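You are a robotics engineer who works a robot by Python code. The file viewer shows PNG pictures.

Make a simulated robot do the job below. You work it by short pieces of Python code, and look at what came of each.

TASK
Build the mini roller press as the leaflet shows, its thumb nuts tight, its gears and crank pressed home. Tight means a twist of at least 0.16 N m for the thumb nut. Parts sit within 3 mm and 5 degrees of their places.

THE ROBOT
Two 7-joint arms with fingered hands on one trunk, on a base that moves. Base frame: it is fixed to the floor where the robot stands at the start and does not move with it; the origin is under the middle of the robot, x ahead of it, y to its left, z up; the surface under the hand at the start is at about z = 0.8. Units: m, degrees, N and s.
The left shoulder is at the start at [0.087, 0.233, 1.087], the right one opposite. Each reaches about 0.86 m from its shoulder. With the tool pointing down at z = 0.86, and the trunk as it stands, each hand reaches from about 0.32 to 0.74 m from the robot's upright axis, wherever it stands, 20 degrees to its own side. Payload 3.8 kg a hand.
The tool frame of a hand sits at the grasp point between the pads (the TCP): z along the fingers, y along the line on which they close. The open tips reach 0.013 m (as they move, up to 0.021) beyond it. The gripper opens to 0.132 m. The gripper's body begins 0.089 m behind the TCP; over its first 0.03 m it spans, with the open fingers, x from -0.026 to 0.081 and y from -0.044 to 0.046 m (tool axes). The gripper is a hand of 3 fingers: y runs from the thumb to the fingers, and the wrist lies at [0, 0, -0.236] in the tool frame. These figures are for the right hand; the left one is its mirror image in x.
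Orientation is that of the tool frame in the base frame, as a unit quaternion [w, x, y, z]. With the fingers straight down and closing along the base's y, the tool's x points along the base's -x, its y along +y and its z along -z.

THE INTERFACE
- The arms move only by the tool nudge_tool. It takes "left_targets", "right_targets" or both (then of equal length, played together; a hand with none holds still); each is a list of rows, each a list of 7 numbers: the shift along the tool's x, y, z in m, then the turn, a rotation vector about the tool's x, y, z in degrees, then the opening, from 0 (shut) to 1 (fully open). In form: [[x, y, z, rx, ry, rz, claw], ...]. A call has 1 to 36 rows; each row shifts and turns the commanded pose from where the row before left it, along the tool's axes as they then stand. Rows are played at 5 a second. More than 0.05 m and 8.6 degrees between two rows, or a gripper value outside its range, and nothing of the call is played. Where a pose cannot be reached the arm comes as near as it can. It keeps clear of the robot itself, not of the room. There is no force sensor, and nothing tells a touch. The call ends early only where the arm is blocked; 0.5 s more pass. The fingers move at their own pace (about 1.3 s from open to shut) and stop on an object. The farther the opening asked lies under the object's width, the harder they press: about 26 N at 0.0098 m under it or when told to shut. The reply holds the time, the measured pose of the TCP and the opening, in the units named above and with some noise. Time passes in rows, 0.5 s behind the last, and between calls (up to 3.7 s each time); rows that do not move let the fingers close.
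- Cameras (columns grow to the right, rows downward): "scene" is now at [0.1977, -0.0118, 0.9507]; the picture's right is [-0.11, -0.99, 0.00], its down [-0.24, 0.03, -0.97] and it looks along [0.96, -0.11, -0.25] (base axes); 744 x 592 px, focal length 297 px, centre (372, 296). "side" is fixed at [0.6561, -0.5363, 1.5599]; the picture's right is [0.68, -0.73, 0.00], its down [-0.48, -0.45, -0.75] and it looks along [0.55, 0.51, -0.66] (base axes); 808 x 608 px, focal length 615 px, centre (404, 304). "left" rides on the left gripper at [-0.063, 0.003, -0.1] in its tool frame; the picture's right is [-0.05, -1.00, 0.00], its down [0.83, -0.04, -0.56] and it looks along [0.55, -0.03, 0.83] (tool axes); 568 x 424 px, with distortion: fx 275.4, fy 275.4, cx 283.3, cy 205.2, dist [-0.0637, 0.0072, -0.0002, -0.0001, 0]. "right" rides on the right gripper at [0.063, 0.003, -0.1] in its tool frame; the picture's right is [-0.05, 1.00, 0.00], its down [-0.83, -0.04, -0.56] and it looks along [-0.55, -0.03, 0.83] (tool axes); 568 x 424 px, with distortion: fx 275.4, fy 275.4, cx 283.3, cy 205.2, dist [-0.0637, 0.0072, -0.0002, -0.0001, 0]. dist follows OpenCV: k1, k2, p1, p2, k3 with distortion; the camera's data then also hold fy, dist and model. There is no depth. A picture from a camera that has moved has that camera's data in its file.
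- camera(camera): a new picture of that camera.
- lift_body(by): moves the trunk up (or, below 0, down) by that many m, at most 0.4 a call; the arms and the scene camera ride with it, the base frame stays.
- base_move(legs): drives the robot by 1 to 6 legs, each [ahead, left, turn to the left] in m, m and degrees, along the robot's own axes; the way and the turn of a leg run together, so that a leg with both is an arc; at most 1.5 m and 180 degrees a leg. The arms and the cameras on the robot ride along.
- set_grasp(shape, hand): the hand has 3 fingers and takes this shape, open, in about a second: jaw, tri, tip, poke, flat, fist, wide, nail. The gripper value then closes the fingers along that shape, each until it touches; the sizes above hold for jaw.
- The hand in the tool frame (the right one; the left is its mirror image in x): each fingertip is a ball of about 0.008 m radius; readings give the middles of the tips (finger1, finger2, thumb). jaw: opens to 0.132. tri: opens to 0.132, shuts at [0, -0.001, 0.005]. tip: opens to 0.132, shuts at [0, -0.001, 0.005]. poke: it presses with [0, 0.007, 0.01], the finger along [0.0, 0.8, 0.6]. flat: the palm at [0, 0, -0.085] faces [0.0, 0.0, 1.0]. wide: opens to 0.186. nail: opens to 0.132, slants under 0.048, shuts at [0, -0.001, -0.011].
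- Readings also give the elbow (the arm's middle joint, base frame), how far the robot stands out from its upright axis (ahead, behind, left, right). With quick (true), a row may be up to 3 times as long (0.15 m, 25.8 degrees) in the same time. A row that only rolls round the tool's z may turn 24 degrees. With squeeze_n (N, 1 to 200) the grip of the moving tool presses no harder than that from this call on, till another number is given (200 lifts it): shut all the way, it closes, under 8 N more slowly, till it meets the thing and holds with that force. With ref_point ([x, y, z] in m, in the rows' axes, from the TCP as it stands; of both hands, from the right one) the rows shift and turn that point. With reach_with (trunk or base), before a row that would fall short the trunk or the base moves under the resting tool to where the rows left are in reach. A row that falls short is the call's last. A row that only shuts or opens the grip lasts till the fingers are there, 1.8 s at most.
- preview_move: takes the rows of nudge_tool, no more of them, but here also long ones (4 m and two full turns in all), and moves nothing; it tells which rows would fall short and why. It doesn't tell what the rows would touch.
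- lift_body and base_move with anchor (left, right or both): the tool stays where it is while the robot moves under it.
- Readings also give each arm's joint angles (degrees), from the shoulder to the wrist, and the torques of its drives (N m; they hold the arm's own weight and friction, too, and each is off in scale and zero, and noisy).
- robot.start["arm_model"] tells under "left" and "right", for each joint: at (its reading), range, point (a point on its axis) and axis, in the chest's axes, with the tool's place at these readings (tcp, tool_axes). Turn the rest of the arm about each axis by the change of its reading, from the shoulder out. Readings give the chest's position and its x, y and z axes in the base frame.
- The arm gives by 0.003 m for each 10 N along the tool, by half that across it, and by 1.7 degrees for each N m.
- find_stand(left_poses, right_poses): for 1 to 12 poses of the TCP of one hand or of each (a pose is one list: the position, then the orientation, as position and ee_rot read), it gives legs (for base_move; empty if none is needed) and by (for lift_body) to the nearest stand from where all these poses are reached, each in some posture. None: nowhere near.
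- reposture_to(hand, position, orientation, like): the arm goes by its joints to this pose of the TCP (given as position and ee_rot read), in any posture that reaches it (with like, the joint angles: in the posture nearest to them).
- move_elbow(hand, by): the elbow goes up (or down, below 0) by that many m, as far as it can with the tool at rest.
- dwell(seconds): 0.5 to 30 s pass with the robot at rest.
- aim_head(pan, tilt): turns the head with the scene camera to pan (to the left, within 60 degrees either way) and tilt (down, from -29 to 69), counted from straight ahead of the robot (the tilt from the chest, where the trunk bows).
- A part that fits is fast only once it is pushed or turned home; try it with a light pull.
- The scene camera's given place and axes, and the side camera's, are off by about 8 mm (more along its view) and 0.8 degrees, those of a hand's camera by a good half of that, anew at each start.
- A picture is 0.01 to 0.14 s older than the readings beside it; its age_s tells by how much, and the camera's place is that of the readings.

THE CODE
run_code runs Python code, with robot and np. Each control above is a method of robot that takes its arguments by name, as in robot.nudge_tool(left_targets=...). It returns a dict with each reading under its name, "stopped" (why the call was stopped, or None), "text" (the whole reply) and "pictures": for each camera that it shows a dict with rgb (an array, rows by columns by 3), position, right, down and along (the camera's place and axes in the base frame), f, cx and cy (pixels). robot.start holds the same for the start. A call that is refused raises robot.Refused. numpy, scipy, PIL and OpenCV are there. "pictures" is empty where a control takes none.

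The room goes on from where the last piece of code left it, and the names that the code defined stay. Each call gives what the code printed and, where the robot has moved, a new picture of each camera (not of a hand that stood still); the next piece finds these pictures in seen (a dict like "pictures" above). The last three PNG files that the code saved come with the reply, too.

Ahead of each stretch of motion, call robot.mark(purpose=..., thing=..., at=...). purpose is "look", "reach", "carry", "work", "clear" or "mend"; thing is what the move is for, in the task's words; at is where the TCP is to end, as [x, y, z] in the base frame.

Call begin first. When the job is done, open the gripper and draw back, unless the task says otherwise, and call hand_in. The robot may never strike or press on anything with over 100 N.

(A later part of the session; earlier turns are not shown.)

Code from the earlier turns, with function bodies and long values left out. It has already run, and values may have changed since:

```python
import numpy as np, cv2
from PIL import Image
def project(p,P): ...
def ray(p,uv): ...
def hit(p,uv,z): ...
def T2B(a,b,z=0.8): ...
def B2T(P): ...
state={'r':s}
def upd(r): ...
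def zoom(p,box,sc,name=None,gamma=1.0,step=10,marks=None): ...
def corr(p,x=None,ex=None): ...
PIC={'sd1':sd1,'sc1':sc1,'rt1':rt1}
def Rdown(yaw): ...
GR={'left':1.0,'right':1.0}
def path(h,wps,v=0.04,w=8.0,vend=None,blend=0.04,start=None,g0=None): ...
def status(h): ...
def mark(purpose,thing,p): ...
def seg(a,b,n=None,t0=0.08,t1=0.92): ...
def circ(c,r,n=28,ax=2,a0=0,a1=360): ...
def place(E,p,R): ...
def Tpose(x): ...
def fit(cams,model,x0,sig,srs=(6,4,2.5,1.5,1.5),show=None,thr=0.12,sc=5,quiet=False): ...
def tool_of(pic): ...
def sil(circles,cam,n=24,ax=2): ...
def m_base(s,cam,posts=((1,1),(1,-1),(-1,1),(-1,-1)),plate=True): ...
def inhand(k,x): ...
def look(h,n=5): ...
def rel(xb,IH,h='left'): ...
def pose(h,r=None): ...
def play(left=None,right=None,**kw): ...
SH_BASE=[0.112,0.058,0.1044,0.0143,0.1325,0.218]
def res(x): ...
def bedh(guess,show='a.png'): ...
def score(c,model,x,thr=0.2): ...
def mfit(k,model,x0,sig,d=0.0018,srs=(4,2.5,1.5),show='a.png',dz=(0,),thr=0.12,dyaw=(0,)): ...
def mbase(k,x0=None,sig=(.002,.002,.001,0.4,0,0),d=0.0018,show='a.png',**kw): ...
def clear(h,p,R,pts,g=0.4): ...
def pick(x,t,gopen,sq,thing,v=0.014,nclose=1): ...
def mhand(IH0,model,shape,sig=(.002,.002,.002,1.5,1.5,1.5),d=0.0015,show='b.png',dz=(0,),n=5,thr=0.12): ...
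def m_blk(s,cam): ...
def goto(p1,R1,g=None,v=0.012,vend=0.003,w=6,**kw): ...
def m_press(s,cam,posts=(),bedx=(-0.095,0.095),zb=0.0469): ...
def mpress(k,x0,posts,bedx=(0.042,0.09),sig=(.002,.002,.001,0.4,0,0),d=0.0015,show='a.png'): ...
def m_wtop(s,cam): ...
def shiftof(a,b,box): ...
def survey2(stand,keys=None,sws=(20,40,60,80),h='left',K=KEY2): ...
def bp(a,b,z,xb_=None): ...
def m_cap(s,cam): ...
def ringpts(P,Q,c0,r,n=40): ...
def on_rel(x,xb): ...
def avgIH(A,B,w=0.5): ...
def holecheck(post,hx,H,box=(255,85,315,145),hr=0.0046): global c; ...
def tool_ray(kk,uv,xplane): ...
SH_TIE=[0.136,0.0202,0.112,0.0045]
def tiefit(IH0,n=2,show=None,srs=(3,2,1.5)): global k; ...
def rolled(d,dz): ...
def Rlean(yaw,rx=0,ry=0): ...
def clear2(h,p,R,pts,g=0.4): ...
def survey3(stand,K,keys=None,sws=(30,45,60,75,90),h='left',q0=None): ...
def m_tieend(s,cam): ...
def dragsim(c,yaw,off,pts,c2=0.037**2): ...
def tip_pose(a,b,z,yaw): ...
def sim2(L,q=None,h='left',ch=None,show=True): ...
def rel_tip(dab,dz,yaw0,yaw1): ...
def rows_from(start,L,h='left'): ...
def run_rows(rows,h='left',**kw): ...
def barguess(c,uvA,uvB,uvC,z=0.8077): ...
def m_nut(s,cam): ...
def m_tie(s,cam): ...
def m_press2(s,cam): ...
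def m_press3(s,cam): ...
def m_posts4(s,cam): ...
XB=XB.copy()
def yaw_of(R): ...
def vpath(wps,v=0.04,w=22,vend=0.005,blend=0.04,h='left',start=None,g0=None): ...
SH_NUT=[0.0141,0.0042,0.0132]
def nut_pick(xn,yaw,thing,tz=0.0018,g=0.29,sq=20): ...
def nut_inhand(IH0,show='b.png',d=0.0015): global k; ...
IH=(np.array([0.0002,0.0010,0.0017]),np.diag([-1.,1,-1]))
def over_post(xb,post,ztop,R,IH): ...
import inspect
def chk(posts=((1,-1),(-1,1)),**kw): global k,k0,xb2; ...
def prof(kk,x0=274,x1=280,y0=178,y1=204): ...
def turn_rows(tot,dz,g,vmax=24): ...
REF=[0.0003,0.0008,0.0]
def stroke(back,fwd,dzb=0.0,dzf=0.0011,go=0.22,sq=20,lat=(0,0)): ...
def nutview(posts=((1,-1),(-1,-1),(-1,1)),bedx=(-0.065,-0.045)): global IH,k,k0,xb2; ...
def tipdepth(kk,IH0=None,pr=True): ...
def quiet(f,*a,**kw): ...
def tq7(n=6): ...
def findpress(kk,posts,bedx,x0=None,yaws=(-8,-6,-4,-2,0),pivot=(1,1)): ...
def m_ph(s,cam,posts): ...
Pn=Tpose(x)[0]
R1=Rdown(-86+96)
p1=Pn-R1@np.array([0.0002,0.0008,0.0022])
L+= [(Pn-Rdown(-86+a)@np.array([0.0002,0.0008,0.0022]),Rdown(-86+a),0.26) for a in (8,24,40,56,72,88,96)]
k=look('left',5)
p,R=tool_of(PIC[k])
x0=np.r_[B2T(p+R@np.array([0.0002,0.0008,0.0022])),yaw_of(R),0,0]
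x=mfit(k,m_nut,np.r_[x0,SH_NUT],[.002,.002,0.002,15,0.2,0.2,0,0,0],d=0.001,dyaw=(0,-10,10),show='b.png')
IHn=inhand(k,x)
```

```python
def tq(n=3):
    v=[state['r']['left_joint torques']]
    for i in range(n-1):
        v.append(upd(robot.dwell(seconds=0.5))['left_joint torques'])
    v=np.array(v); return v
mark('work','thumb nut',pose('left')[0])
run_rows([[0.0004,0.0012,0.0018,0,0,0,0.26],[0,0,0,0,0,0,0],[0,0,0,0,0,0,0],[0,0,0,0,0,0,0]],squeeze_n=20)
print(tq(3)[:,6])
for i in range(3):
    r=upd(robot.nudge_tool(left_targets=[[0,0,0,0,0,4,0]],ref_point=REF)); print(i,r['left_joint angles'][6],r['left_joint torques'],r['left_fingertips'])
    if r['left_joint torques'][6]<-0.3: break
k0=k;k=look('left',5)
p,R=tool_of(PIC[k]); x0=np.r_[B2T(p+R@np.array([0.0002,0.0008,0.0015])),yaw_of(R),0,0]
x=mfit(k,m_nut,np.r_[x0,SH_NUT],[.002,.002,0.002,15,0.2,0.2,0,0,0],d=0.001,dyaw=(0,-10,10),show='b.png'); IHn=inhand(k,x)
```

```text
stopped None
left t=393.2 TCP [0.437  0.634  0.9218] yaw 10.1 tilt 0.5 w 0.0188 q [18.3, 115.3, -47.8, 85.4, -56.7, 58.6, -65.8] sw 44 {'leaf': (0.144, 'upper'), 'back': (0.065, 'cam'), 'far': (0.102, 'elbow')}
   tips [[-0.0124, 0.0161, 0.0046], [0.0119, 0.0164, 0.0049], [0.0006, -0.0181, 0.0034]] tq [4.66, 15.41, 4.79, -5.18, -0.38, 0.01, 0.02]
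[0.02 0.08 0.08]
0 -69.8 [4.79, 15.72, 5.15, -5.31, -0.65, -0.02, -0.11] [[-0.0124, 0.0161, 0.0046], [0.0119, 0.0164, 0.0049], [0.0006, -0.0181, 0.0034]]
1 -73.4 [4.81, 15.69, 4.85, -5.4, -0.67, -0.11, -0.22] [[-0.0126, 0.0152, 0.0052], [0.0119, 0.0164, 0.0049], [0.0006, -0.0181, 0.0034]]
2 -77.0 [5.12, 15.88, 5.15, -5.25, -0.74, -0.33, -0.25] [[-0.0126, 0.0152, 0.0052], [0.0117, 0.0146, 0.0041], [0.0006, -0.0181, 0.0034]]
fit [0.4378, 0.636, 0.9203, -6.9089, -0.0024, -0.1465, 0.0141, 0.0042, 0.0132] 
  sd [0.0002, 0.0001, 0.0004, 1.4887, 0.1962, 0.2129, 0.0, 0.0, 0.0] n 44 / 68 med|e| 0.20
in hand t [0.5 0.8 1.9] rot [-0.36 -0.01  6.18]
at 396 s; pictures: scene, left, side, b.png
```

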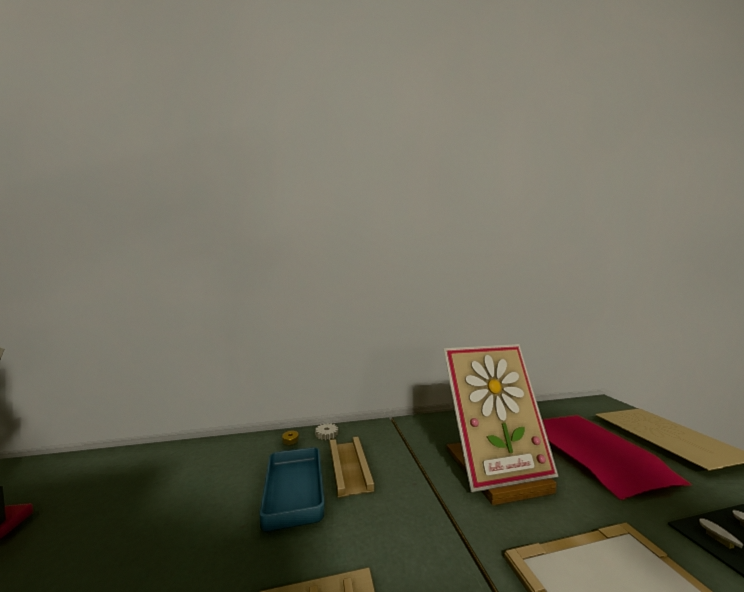

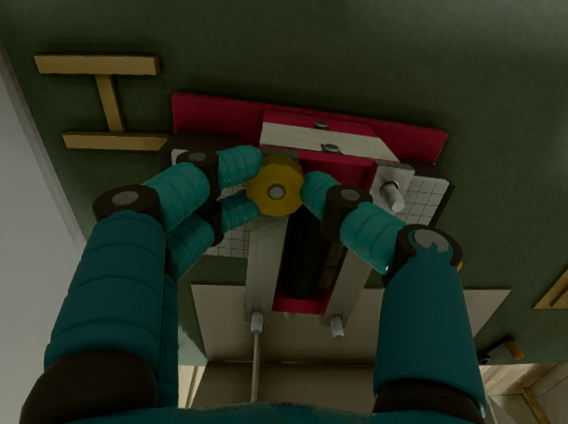

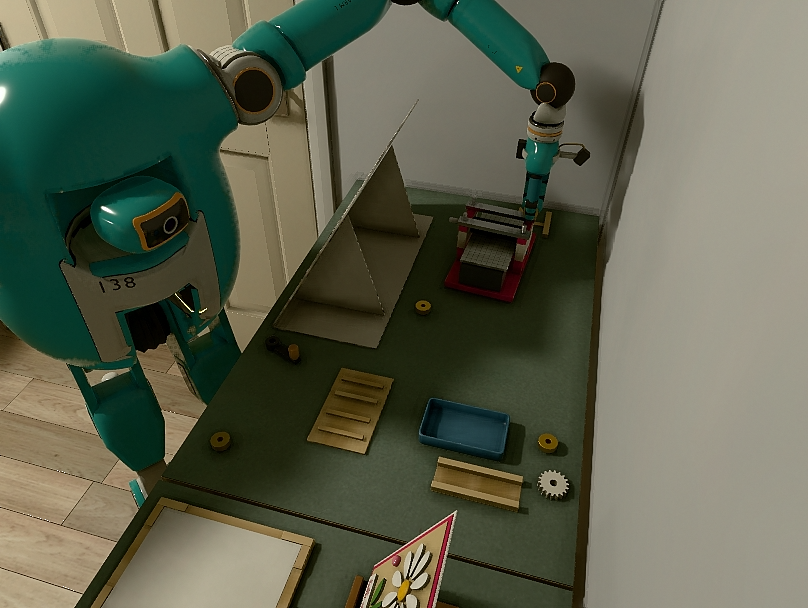

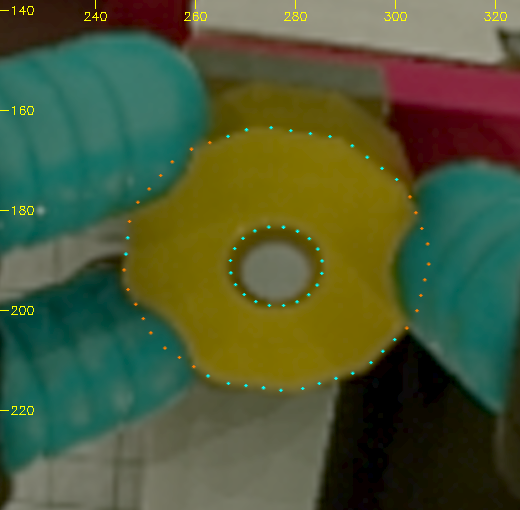

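```python
r=upd(robot.nudge_tool(left_targets=[[0,0,0,0,0,0,0]]*2,squeeze_n=34)); print(r['left_joint torques'],r['left_fingertips'])
for i in range(3):
    r=upd(robot.nudge_tool(left_targets=[[0,0,0,0,0,3,0]],ref_point=REF)); print(i,r['left_joint angles'][6],r['left_joint torques'],r['left_fingertips'])
    if r['left_joint torques'][6]<-0.35: break
k0=k;k=look('left',5)
p,R=tool_of(PIC[k]); x0=np.r_[B2T(p+R@np.array([0.0002,0.0008,0.0015])),yaw_of(R),0,0]
x=mfit(k,m_nut,np.r_[x0,SH_NUT],[.002,.002,0.002,15,0.2,0.2,0,0,0],d=0.001,dyaw=(0,-10,10),show='b.png'); IHn=inhand(k,x)
XP=np.array([0.3815,0.6115,0.8162,-5,0,0])
for kk in (k0,k):
    xb=mbase(kk,XP,sig=(.002,.002,.001,1.5,0,0),posts=((1,-1),(-1,-1),(-1,1)),show='a.png')
```

```text
[4.69, 16.14, 5.45, -5.29, -0.86, -0.39, -0.21] [[-0.0126, 0.0152, 0.0052], [0.0117, 0.0146, 0.0041], [0.0003, -0.0171, 0.0039]]
0 -80.0 [4.95, 15.85, 5.15, -5.18, -0.94, -0.29, -0.32] [[-0.0119, 0.0164, 0.0048], [0.0117, 0.0146, 0.0041], [-0.0002, -0.0166, 0.0033]]
1 -83.1 [5.47, 15.76, 5.54, -5.73, -0.84, -0.69, -0.4] [[-0.0119, 0.0164, 0.0048], [0.0117, 0.0146, 0.0041], [-0.0002, -0.0166, 0.0033]]
fit [0.439, 0.6355, 0.9182, -8.5197, 0.0245, -0.1027, 0.0141, 0.0042, 0.0132] 
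  sd [0.0002, 0.0001, 0.0004, 1.4383, 0.1965, 0.2054, 0.0, 0.0, 0.0] n 43 / 68 med|e| 0.20
in hand t [-0.2  1.3  1.9] rot [-0.15  0.24  1.43]
fit [0.3788, 0.6123, 0.8167, -5.093, 0.0, 0.0, 0.112, 0.058, 0.1044, 0.0143, 0.1325, 0.218] 
  sd [0.0001, 0.0001, 0.0001, 0.0528, 0.0, 0.0, 0.0, 0.0, 0.0, 0.0, 0.0, 0.0] n 105 / 152 med|e| 0.29
fit [0.3803, 0.6116, 0.8151, -4.8441, 0.0, 0.0, 0.112, 0.058, 0.1044, 0.0143, 0.1325, 0.218] 
  sd [0.0001, 0.0001, 0.0001, 0.056, 0.0, 0.0, 0.0, 0.0, 0.0, 0.0, 0.0, 0.0] n 116 / 152 med|e| 0.40
at 397 s; pictures: scene, left, side, b.png, a.png
```

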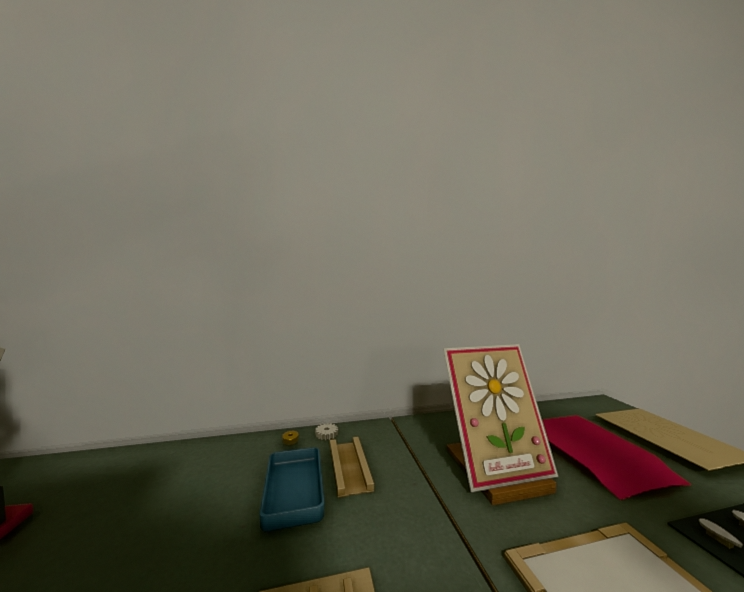

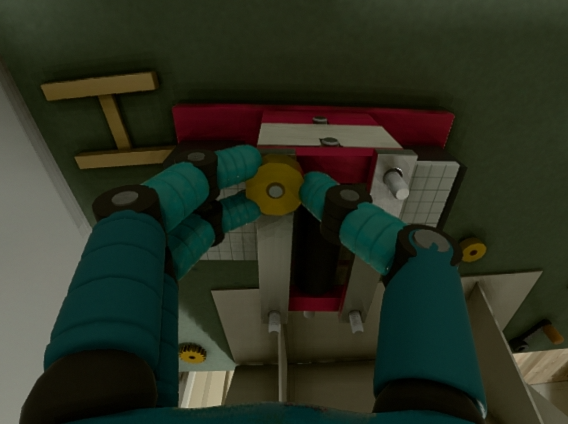

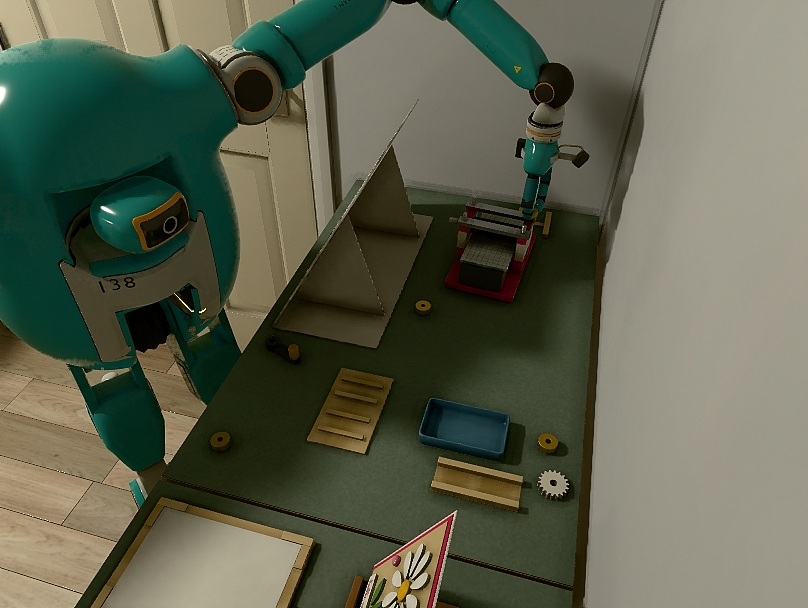

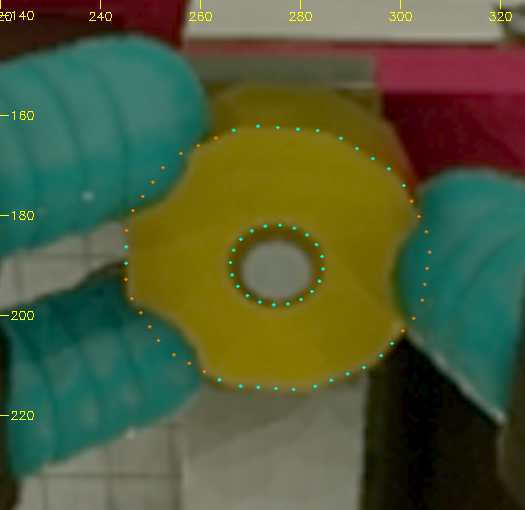

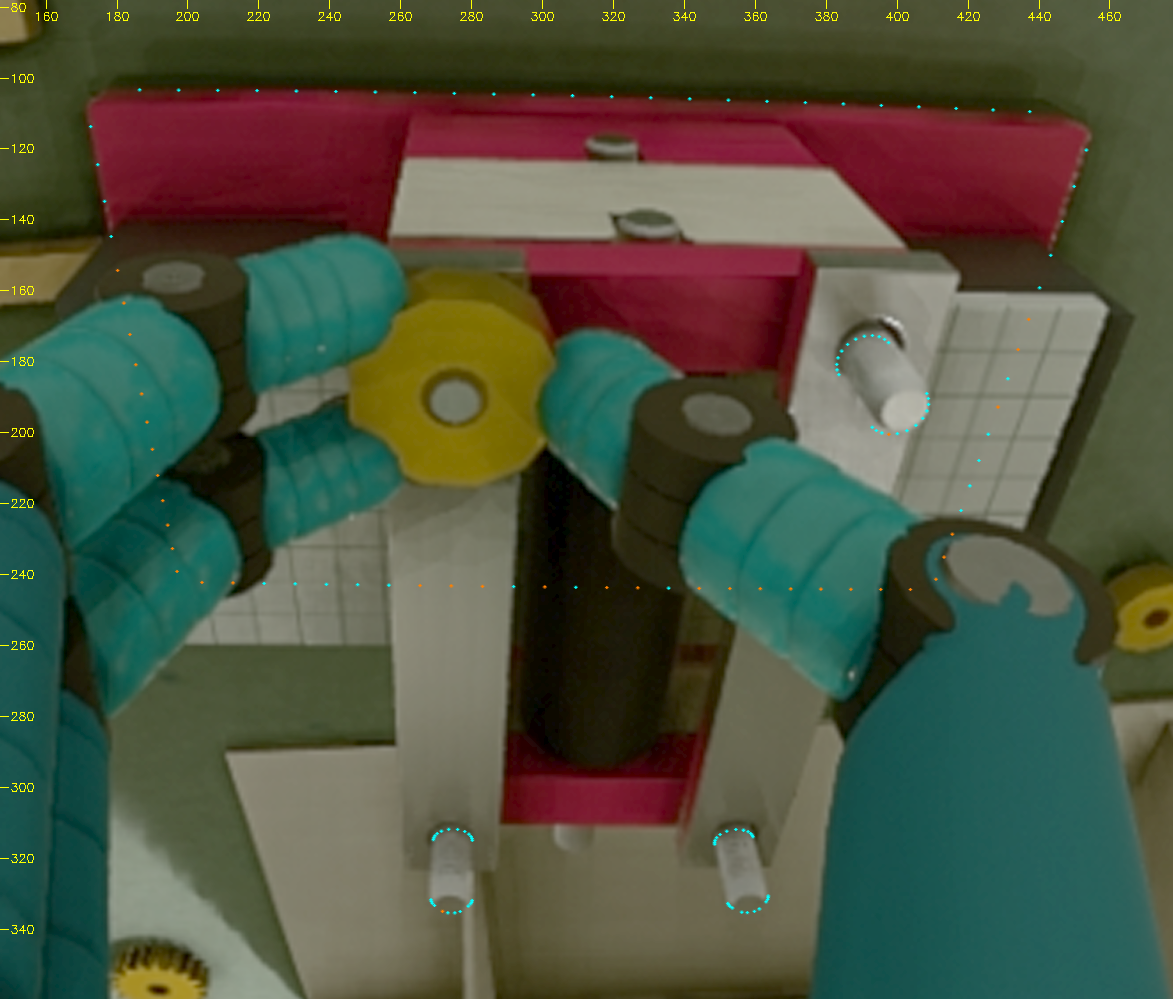

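```python
XB=np.array([0.3795,0.612,0.8162,-4.95,0,0])
def tool_hit(kk,uv,x):
    c=corr(PIC[kk]); p,R=tool_of(PIC[kk]); o=R.T@(c['position']-p); d=R.T@ray(c,uv); return (o+d*(x-o[0])/d[0])*1000
for kk,pts in (('lt165',[((175,156),-0.021),((367,196),-0.010),((101,201),-0.022),((447,245),-0.012),((346,196),-0.010),((390,200),-0.010),((365,186),-0.010)]),(k,[((196,156),-0.021),((349,195),-0.010),((430,238),-0.012)])):
    for uv,x in pts: print(kk,uv,tool_hit(kk,uv,x).round(1))
p,R=tool_of(PIC[k]); print(B2T(hit(corr(PIC[k]),(473,250),0.8137)))
```

```text
lt165 (175, 156) [-21.   38.8 -12.3]
lt165 (367, 196) [-10.  -34.2 -15.6]
lt165 (101, 201) [-22.   48.1 -45.2]
lt165 (447, 245) [-12.  -51.  -45.1]
lt165 (346, 196) [-10.  -25.8 -16.5]
lt165 (390, 200) [-10.  -42.7 -17.7]
lt165 (365, 186) [-10.  -35.4  -7.7]
lt167 (196, 156) [-21.   31.3 -11.5]
lt167 (349, 195) [-10.  -27.1 -15.6]
lt167 (430, 238) [-12.  -46.9 -42.1]
[0.28923336 0.43500646 0.8137    ]
at 397 s; pictures: none, as the robot has not moved
```

```python
p,R=pose('left')
for yw in (-8,15,35):
  for lean in (0,):
    R1=Rdown(yw)
    L=path('left',[(p+[0,0,0.04],R,0.29),(T2B(0.30,0.47,0.95),R1,0.29),(T2B(0.283,0.433,0.862),R1,0.29),(T2B(0.283,0.433,0.8155),R1,0.29)],v=0.035,w=8,g0=0.29)
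    sim2(L)
```

```text
14 rows q [   5.   90.  -22.  126. -106.   69.  -22.] sw 14 maxdq 14 {'leaf': (0.025, 'fore', 13), 'back': (0.064, 'cam', 0), 'far': (0.107, 'elbow', 12)}
14 rows q [   2.   87.  -18.  126. -107.   72.    0.] sw 10 maxdq 24 {'leaf': (0.018, 'fore', 13), 'back': (0.064, 'cam', 0), 'far': (0.102, 'elbow', 10)}
14 rows q [-54. 135.  16. 122. -91.  28.  28.] sw 59 maxdq 20 {'leaf': (0.055, 'fore', 13), 'back': (0.064, 'cam', 0), 'far': (0.126, 'elbow', 0)}
at 397 s; pictures: none, as the robot has not moved
```

```python
p,R=pose('left'); R1=Rdown(-8)
mark('clear','thumb nut',p+[0,0,0.04])
upd(robot.nudge_tool(left_targets=[[0,0,0,0,0,0,0.29]])); GR['left']=0.29
p,R=pose('left'); p1=T2B(0.285,0.433,0.885)
L=path('left',[(p+[0,0,0.045],R,0.29),(T2B(0.31,0.48,0.955),R1,0.29),(p1,R1,0.29)],v=0.035,w=8,vend=0.006)
sim2(L); mark('reach','thumb nut',p1)
play(left=L); status('left')
k=look('left',5)
xn=mfit(k,m_nut,np.r_[0.283,0.433,0.8137,0,0,0,SH_NUT],[.003,.003,0.001,15,0.1,0.1,0,0,0],d=0.003,dyaw=(0,-10,10),show='b.png')
sim2(path('left',[(T2B(*xn[:3])+[0,0,0.0018],R1,0.29)],v=0.013))
```

```text
12 rows q [  1. 105. -14. 130. -91.  64. -23.] sw 24 maxdq 9 {'leaf': (0.061, 'hand', 11), 'back': (0.065, 'cam', 0), 'far': (0.117, 'elbow', 11)}
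["left joints allow a turn about the tool's z of: [150.0, -190.0]"]
left t=401.3 TCP [0.2859 0.4318 0.8862] yaw -8.1 tilt 0.3 w 0.039 q [17.8, 108.8, -32.4, 131.2, -90.6, 60.4, -22.5] sw 28 {'leaf': (0.055, 'hand'), 'back': (0.215, 'cam'), 'far': (0.103, 'elbow')}
   tips [[-0.0122, 0.0268, 0.0053], [0.0118, 0.0266, 0.0052], [-0.0001, -0.0279, 0.0045]] tq [5.15, 10.51, 5.36, -0.85, 0.05, -0.03, -0.04]
   err mm [ 0.9 -1.2  1.2] deg [ 0.05 -0.32  0.08]
left t=401.3 TCP [0.2852 0.4327 0.8853] yaw -8.0 tilt 0.1 w 0.039 q [17.8, 108.8, -32.4, 131.2, -90.6, 60.4, -22.5] sw 28 {'leaf': (0.055, 'hand'), 'back': (0.216, 'cam'), 'far': (0.103, 'elbow')}
   tips [[-0.0122, 0.0268, 0.0053], [0.0118, 0.0266, 0.0052], [-0.0001, -0.0279, 0.0045]] tq [5.15, 10.51, 5.36, -0.85, 0.05, -0.03, -0.04]
fit [0.283, 0.4317, 0.8143, 12.7971, -0.0129, 0.0064, 0.0141, 0.0042, 0.0132] 
  sd [0.0002, 0.0001, 0.0005, 1.2781, 0.1, 0.0998, 0.0, 0.0, 0.0] n 68 / 68 med|e| 0.08
8 rows q [  16.   96.  -37.  127. -104.   62.  -20.] sw 22 maxdq 2 {'leaf': (0.039, 'fore', 7), 'back': (0.217, 'cam', 0), 'far': (0.12, 'elbow', 5)}
at 401 s; pictures: scene, left, side, b.png
```

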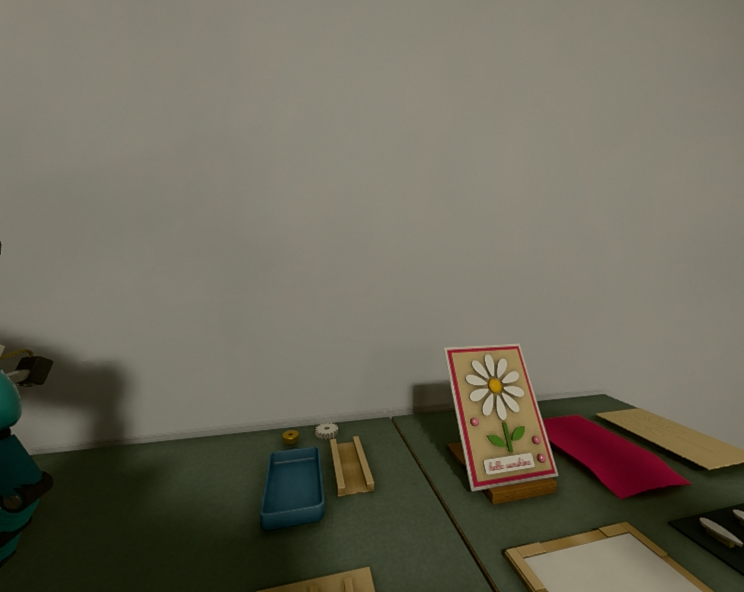

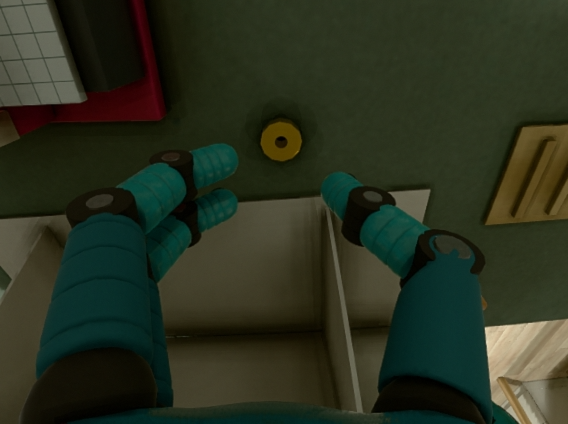

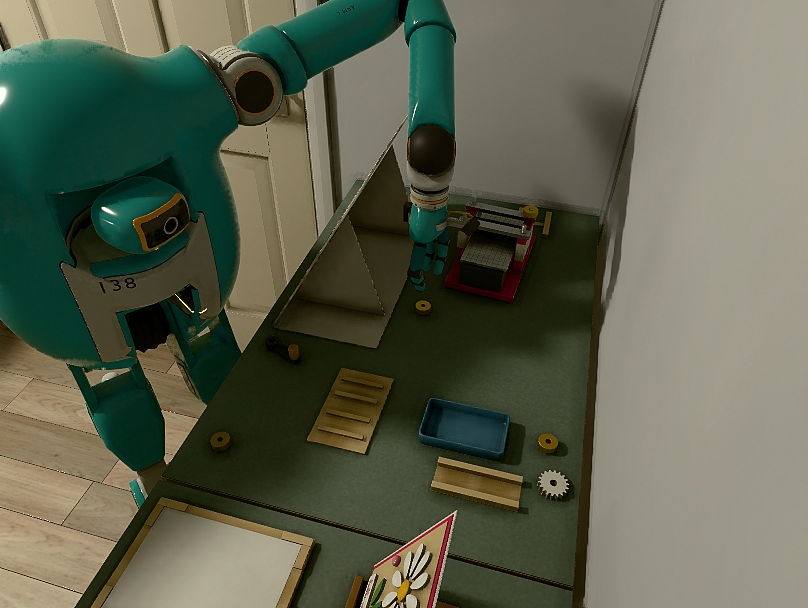

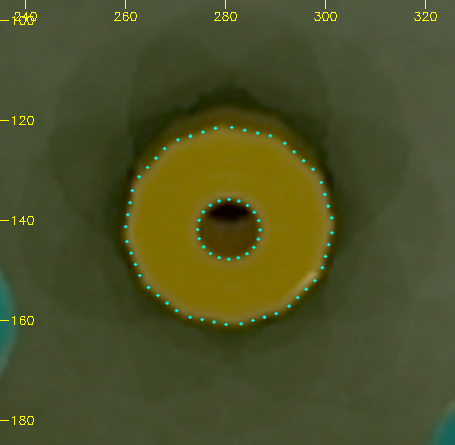

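```python
xn[2]=0.8137
nut_pick(xn,-8,'thumb nut')
w=state['r']['left_width']; assert 0.012<w<0.03
post=(-1,1); p,R=pose('left'); R2=Rdown(128)
p2=over_post(XB,post,0.1044+0.0138+0.036,R2,IH)
L=vpath([(p+[0,0,0.10],0,0),(T2B(0.31,0.52,0.975),45,0),(p2,136,0)],v=0.03,w=18,vend=0.005)
q=sim2(L); print(min(B2T(l[0])[2] for l in L if B2T(l[0])[1]>0.5))
mark('carry','thumb nut',p2)
play(left=L,quick=True); status('left')
IHn=nut_inhand(IH)
zoom(PIC[k],(0,0,568,424),2,'c.png',gamma=0.7,step=20)
```

```text
["left joints allow a turn about the tool's z of: [150.0, -210.0]"]
left t=403.2 TCP [0.2819 0.4325 0.8145] yaw -8.2 tilt 0.4 w 0.039 q [15.8, 96.0, -36.9, 126.9, -103.8, 62.6, -19.9] sw 22 {'leaf': (0.029, 'fore'), 'back': (0.218, 'cam'), 'far': (0.097, 'elbow')}
   tips [[-0.0122, 0.0268, 0.0053], [0.0118, 0.0266, 0.0052], [-0.0001, -0.0279, 0.0045]] tq [4.57, 10.91, 5.62, 0.68, -0.07, -0.12, 0.04]
   err mm [-1.1  0.7 -1. ] deg [0.11 0.35 0.24]
left t=404.9 TCP [0.2819 0.4324 0.8146] yaw -8.2 tilt 0.4 w 0.02 q [15.8, 96.0, -36.9, 126.9, -103.8, 62.6, -19.8] sw 22 {'leaf': (0.029, 'fore'), 'back': (0.218, 'cam'), 'far': (0.097, 'elbow')}
   tips [[-0.0118, 0.0168, 0.0056], [0.0116, 0.0161, 0.0049], [-0.0006, -0.0191, 0.0042]] tq [4.85, 10.08, 5.64, 0.36, 0.0, -0.06, 0.0]
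15 rows q [ 12. 143. -62. 110. -30.  41.  34.] sw 71 maxdq 9 {'leaf': (0.046, 'fore', 0), 'back': (0.205, 'cam', 6), 'far': (0.12, 'elbow', 0)}
0.9684856319994178
["left joints allow a turn about the tool's z of: [230.0, -150.0]"]
left t=408.9 TCP [0.3244 0.6453 0.9717] yaw 128.1 tilt 0.3 w 0.0193 q [12.5, 142.9, -62.4, 111.1, -31.1, 40.9, 34.9] sw 70 {'leaf': (0.078, 'cam'), 'back': (0.212, 'fing'), 'far': (0.134, 'cam')}
   tips [[-0.0125, 0.0161, 0.0058], [0.012, 0.0162, 0.0044], [0.0, -0.0188, 0.0044]] tq [2.33, 11.06, 2.53, -4.39, -0.04, -0.1, 0.0]
   err mm [-2.5 -1.2 -0.4] deg [ 0.18 -0.04 -0.38]
left t=408.9 TCP [0.3263 0.6462 0.972 ] yaw 127.9 tilt 0.3 w 0.0193 q [12.5, 142.9, -62.4, 111.1, -31.1, 40.9, 34.9] sw 70 {'leaf': (0.08, 'cam'), 'back': (0.209, 'fing'), 'far': (0.133, 'cam')}
   tips [[-0.0125, 0.0161, 0.0058], [0.012, 0.0162, 0.0044], [0.0, -0.0188, 0.0044]] tq [2.33, 11.06, 2.53, -4.39, -0.04, -0.1, 0.0]
fit [0.325, 0.645, 0.9716, 126.2909, 1.0637, -1.8548, 0.0141, 0.0042, 0.0132] 
  sd [0.0002, 0.0003, 0.0006, 1.2569, 0.7917, 0.8341, 0.0, 0.0, 0.0] n 46 / 68 med|e| 0.08
in hand t [0.1 0.9 0.8] rot [2.01 1.23 1.59]
at 409 s; pictures: scene, left, side, b.png, c.png
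```

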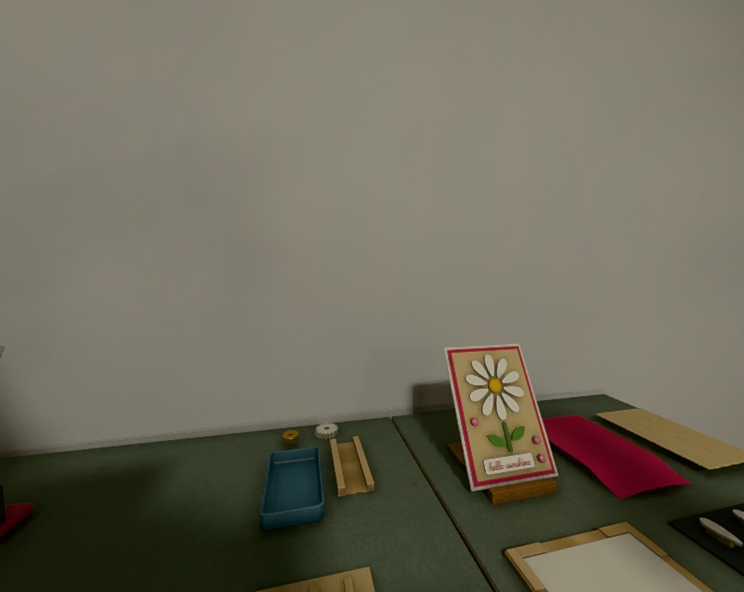

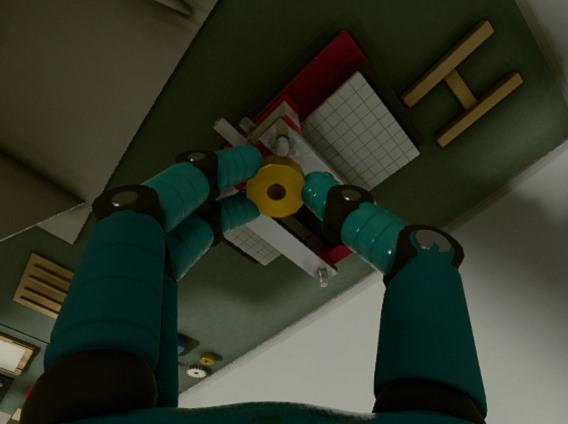

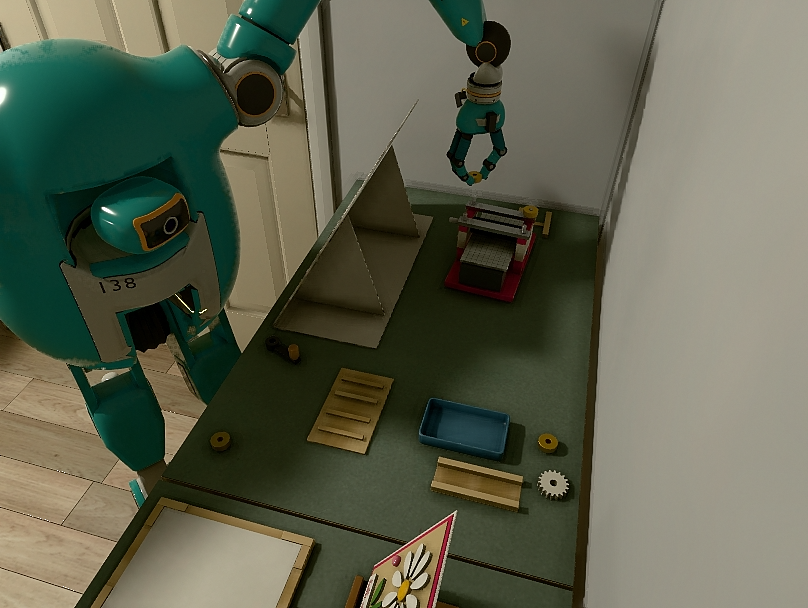

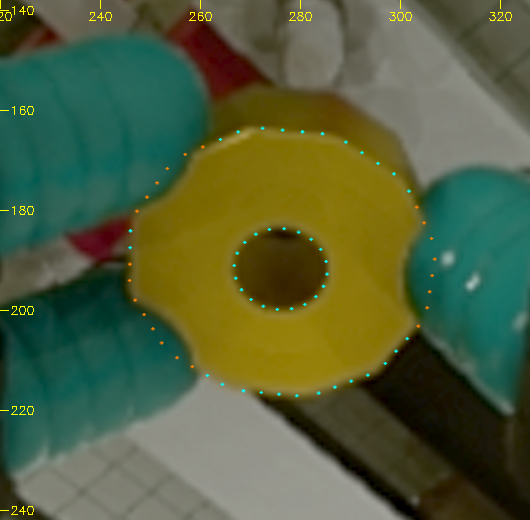

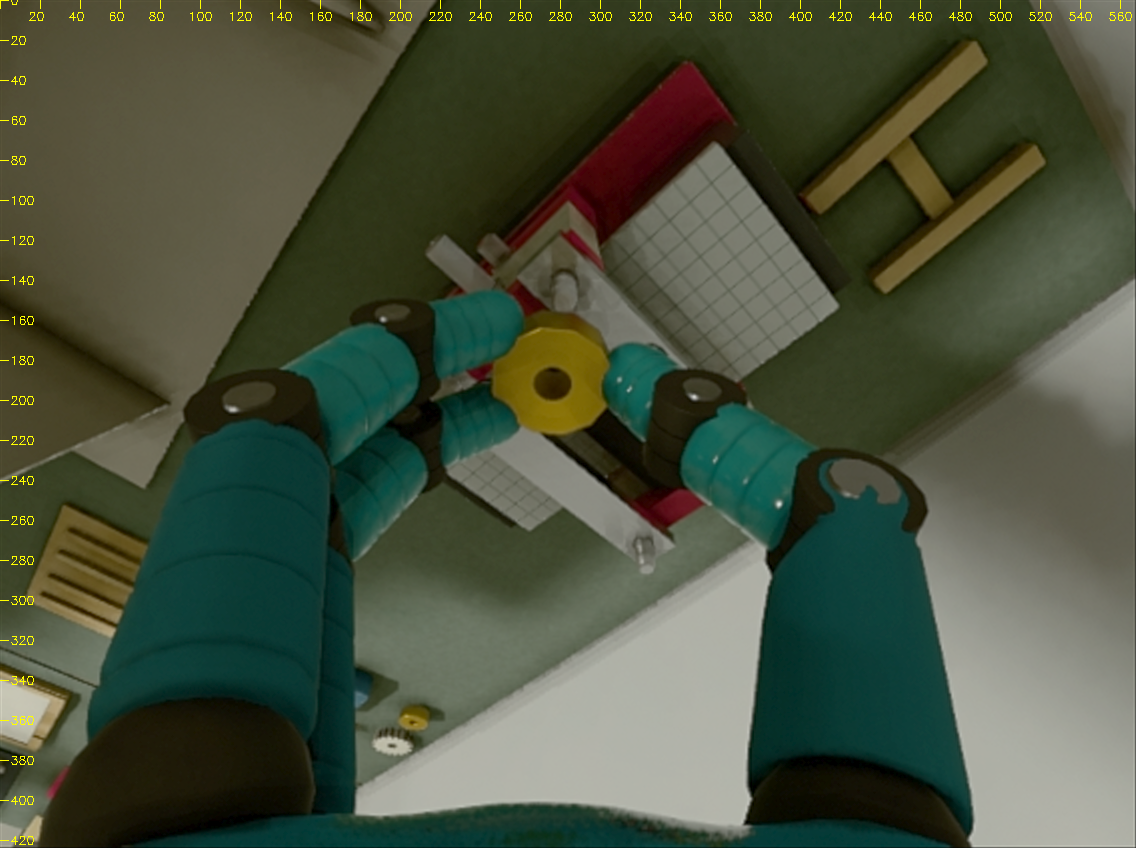

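```python
def m_pressB(s,cam,posts,segs):
    E=[m_base(s,cam,posts=posts,plate=False)]
    for A,B in segs: E.append(seg(A,B,20,0.02,0.98))
    return np.vstack(E)
def mpressB(k,x0,posts,segs,sig=(.002,.002,.001,0.6,0,0),d=0.0015,show='a.png'):
    return mfit(k,lambda s_,c_:m_pressB(s_,c_,posts,segs),list(x0[:6])+SH_BASE,list(sig)+[0]*6,d=d,show=show)
def nut_ih(kk,IH0,show='b.png'):
    p,R=tool_of(PIC[kk]); x0=np.r_[B2T(p+R@IH0[0]),yaw_of(R),0,0]
    x=mfit(kk,m_nut,np.r_[x0,SH_NUT],[.002,.002,0.0012,15,0.4,0.4,0,0,0],d=0.001,dyaw=(0,-10,10),show=show); t,M=inhand(kk,x); return (t,IH[1])
IH3=nut_ih(k,IH)
zb=0.0469
SEG=[((-0.0439,0.045,zb),(-0.0439,0.09,zb)),((0.0439,0.06,zb),(0.0439,0.09,zb)),((-0.06625,0.045,-0.0),(-0.06625,0.105,-0.0))]
xb2=mpressB(k,XB,((-1,1),(1,-1)),SEG[:2]); rel(xb2,IH3)
xb3=mpressB(k,XB,((-1,1),(1,-1)),[],show='c.png'); rel(xb3,IH3)
```

```text
fit [0.3247, 0.6453, 0.9723, 126.7636, 0.5686, -0.5477, 0.0141, 0.0042, 0.0132] 
  sd [0.0002, 0.0002, 0.0004, 1.3635, 0.3685, 0.4264, 0.0, 0.0, 0.0] n 45 / 68 med|e| 0.08
in hand t [-0.2  0.9  0.1] rot [0.71 0.72 1.13]
fit [0.3784, 0.6138, 0.8194, -4.4532, 0.0, 0.0, 0.112, 0.058, 0.1044, 0.0143, 0.1325, 0.218] 
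  sd [0.0001, 0.0002, 0.0002, 0.0747, 0.0, 0.0, 0.0, 0.0, 0.0, 0.0, 0.0, 0.0] n 80 / 88 med|e| 0.26
part on base mm [-55.94  27.33 152.87] yaw,pitch,roll [132.35  -0.15   0.17]
fit [0.3815, 0.6115, 0.8145, -4.6843, 0.0, 0.0, 0.112, 0.058, 0.1044, 0.0143, 0.1325, 0.218] 
  sd [0.0002, 0.0002, 0.0004, 0.1061, 0.0, 0.0, 0.0, 0.0, 0.0, 0.0, 0.0, 0.0] n 48 / 48 med|e| 0.35
part on base mm [-59.36  29.13 157.78] yaw,pitch,roll [132.58  -0.15   0.17]
at 409 s; pictures: b.png, a.png, c.png
```

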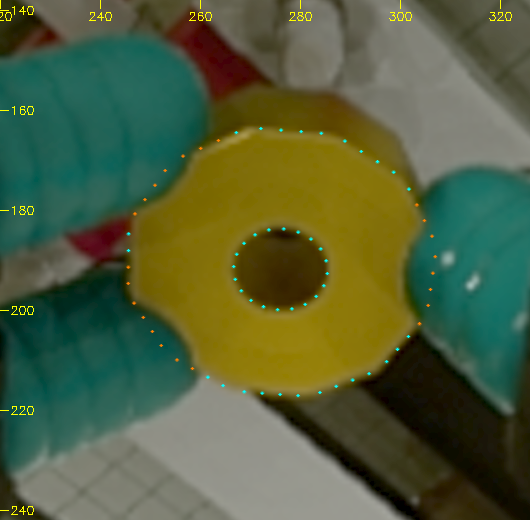

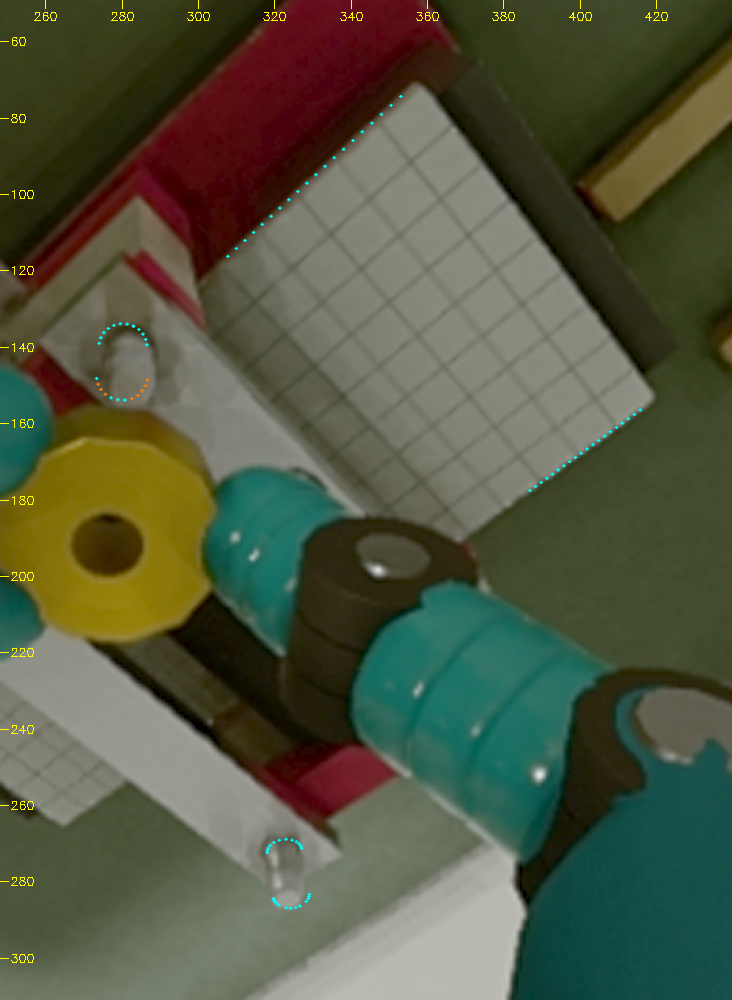

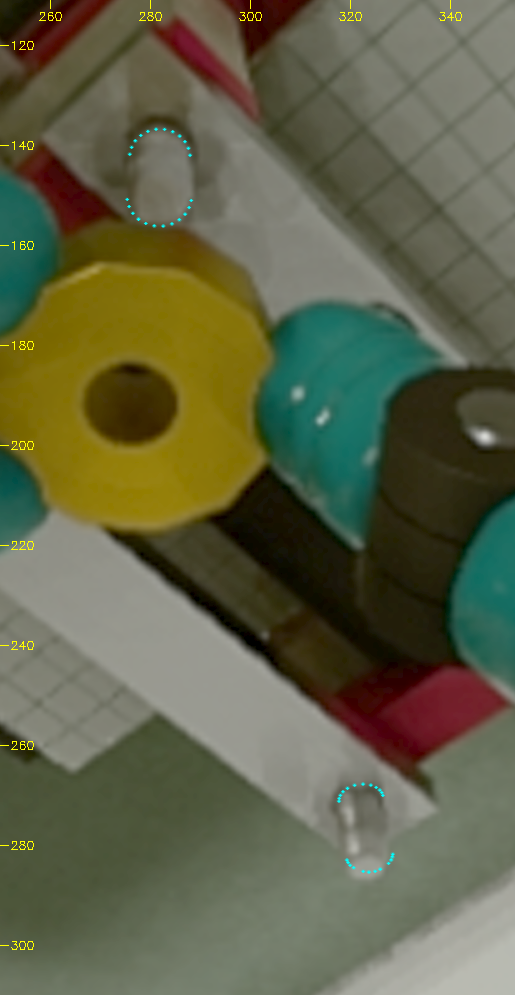

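```python
xb3=mpressB(k,XB,((-1,1),),[],sig=(.003,.003,0,0,0,0),show=None); rel(xb3,IH3)
xb4=mpressB(k,xb3,((-1,1),(1,-1)),[((-0.06625,0.045,-0.016),(-0.06625,0.105,-0.016)),((-0.063,0.109,-0.0),(-0.045,0.109,-0.0))],sig=(.003,.003,0.0005,1,0,0),show='a.png'); rel(xb4,IH3)
c=corr(PIC[k])
mk=np.vstack([project(c,place(m_ph([0.0155,0.003,0.0045],Tpose(xb3)[1].T@(c['position']-Tpose(xb3)[0]),((-1,1),(1,-1))),*Tpose(xb3))[:,:3])])
a=zoom(PIC[k],(265,125,300,165),16,None,gamma=0.8,step=5,marks=mk); b=zoom(PIC[k],(305,255,340,295),16,None,gamma=0.8,step=5,marks=mk)
Image.fromarray(np.hstack([a,b])).save('c.png')
```

```text
fit [0.3809, 0.6117, 0.8162, -4.95, 0.0, 0.0, 0.112, 0.058, 0.1044, 0.0143, 0.1325, 0.218] 
  sd [0.0001, 0.0001, 0.0, 0.0, 0.0, 0.0, 0.0, 0.0, 0.0, 0.0, 0.0, 0.0] n 24 / 24 med|e| 0.27
part on base mm [-58.87  28.68 156.1 ] yaw,pitch,roll [132.85  -0.15   0.17]
fit [0.381, 0.6126, 0.8169, -5.1216, 0.0, 0.0, 0.112, 0.058, 0.1044, 0.0143, 0.1325, 0.218] 
  sd [0.0001, 0.0001, 0.0002, 0.0617, 0.0, 0.0, 0.0, 0.0, 0.0, 0.0, 0.0, 0.0] n 88 / 88 med|e| 0.18
part on base mm [-58.93  27.6  155.41] yaw,pitch,roll [133.02  -0.15   0.17]
at 409 s; pictures: a.png, c.png
```

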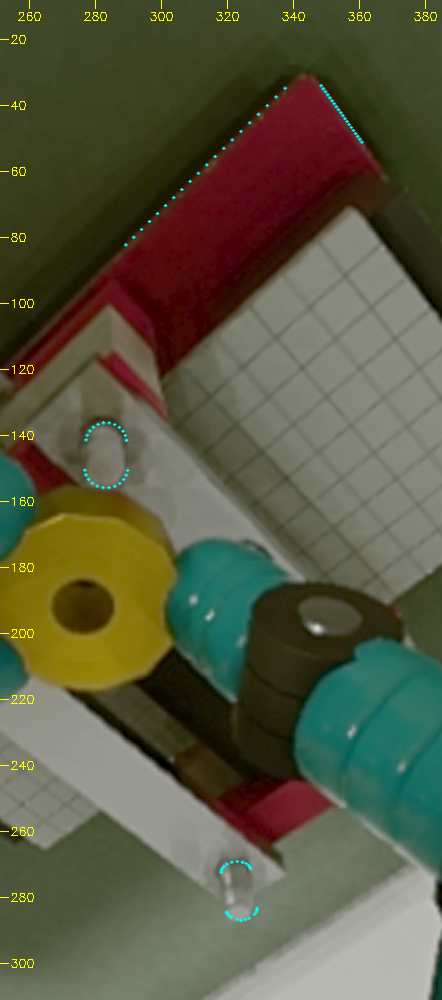

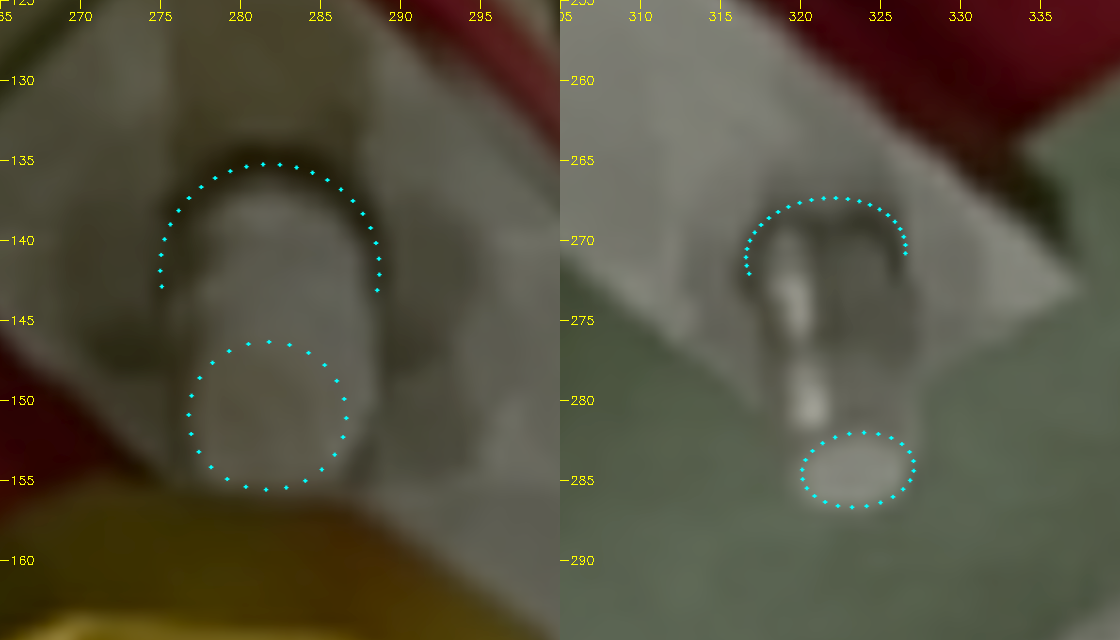

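```python
IH3=(np.array([0.0,0.0009,0.0006]),IH[1])
p,R=pose('left'); p1=over_post(xb3,post,0.1215,R,IH3)
mark('carry','thumb nut',p1)
goto(p1,R,v=0.012,vend=0.003)
k=look('left',5)
SEGP=[((-0.06625,0.045,-0.016),(-0.06625,0.105,-0.016)),((-0.063,0.109,-0.0),(-0.045,0.109,-0.0))]
xb5=mpressB(k,xb4,((1,-1),),SEGP,sig=(.002,.002,0.0007,0.2,0,0),show='a.png'); rel(xb5,IH3); rel(xb4,IH3); rel(xb3,IH3)
c=corr(PIC[k])
mk=np.vstack([project(c,place(m_ph([0.0155,0.003,0.0045],Tpose(xb3)[1].T@(c['position']-Tpose(xb3)[0]),((-1,1),(1,-1))),*Tpose(xb3))[:,:3])])
u=mk[-40:].mean(0)
a=zoom(PIC[k],(250,130,305,175),14,None,gamma=0.8,step=5,marks=mk); b=zoom(PIC[k],(u[0]-18,u[1]-20,u[0]+18,u[1]+25),14,None,gamma=0.8,step=5,marks=mk)
Image.fromarray(np.hstack([a[:620],b[:620]])).save('c.png')
```

```text
["left joints allow a turn about the tool's z of: [230.0, -160.0]"]
left t=410.2 TCP [0.3279 0.6462 0.9387] yaw 128.1 tilt 0.4 w 0.0193 q [8.8, 138.4, -60.7, 110.5, -33.5, 36.6, 37.1] sw 71 {'leaf': (0.083, 'cam'), 'back': (0.208, 'fing'), 'far': (0.133, 'cam')}
   tips [[-0.0125, 0.0161, 0.0058], [0.012, 0.0162, 0.0044], [0.0, -0.0188, 0.0044]] tq [2.74, 11.88, 2.27, -3.74, -0.03, -0.13, 0.04]
   err mm [-0.4  0.2  0.4] deg [-0.06 -0.13 -0.25]
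fit [0.3802, 0.6122, 0.8175, -5.0722, 0.0, 0.0, 0.112, 0.058, 0.1044, 0.0143, 0.1325, 0.218] 
  sd [0.0001, 0.0001, 0.0002, 0.0497, 0.0, 0.0, 0.0, 0.0, 0.0, 0.0, 0.0, 0.0] n 64 / 64 med|e| 0.07
part on base mm [-55.6   28.4  121.53] yaw,pitch,roll [132.96  -0.11   0.26]
part on base mm [-56.32  27.86 122.18] yaw,pitch,roll [133.01  -0.11   0.26]
part on base mm [-56.26  28.93 122.88] yaw,pitch,roll [132.84  -0.11   0.26]
at 410 s; pictures: scene, left, side, a.png, c.png
```

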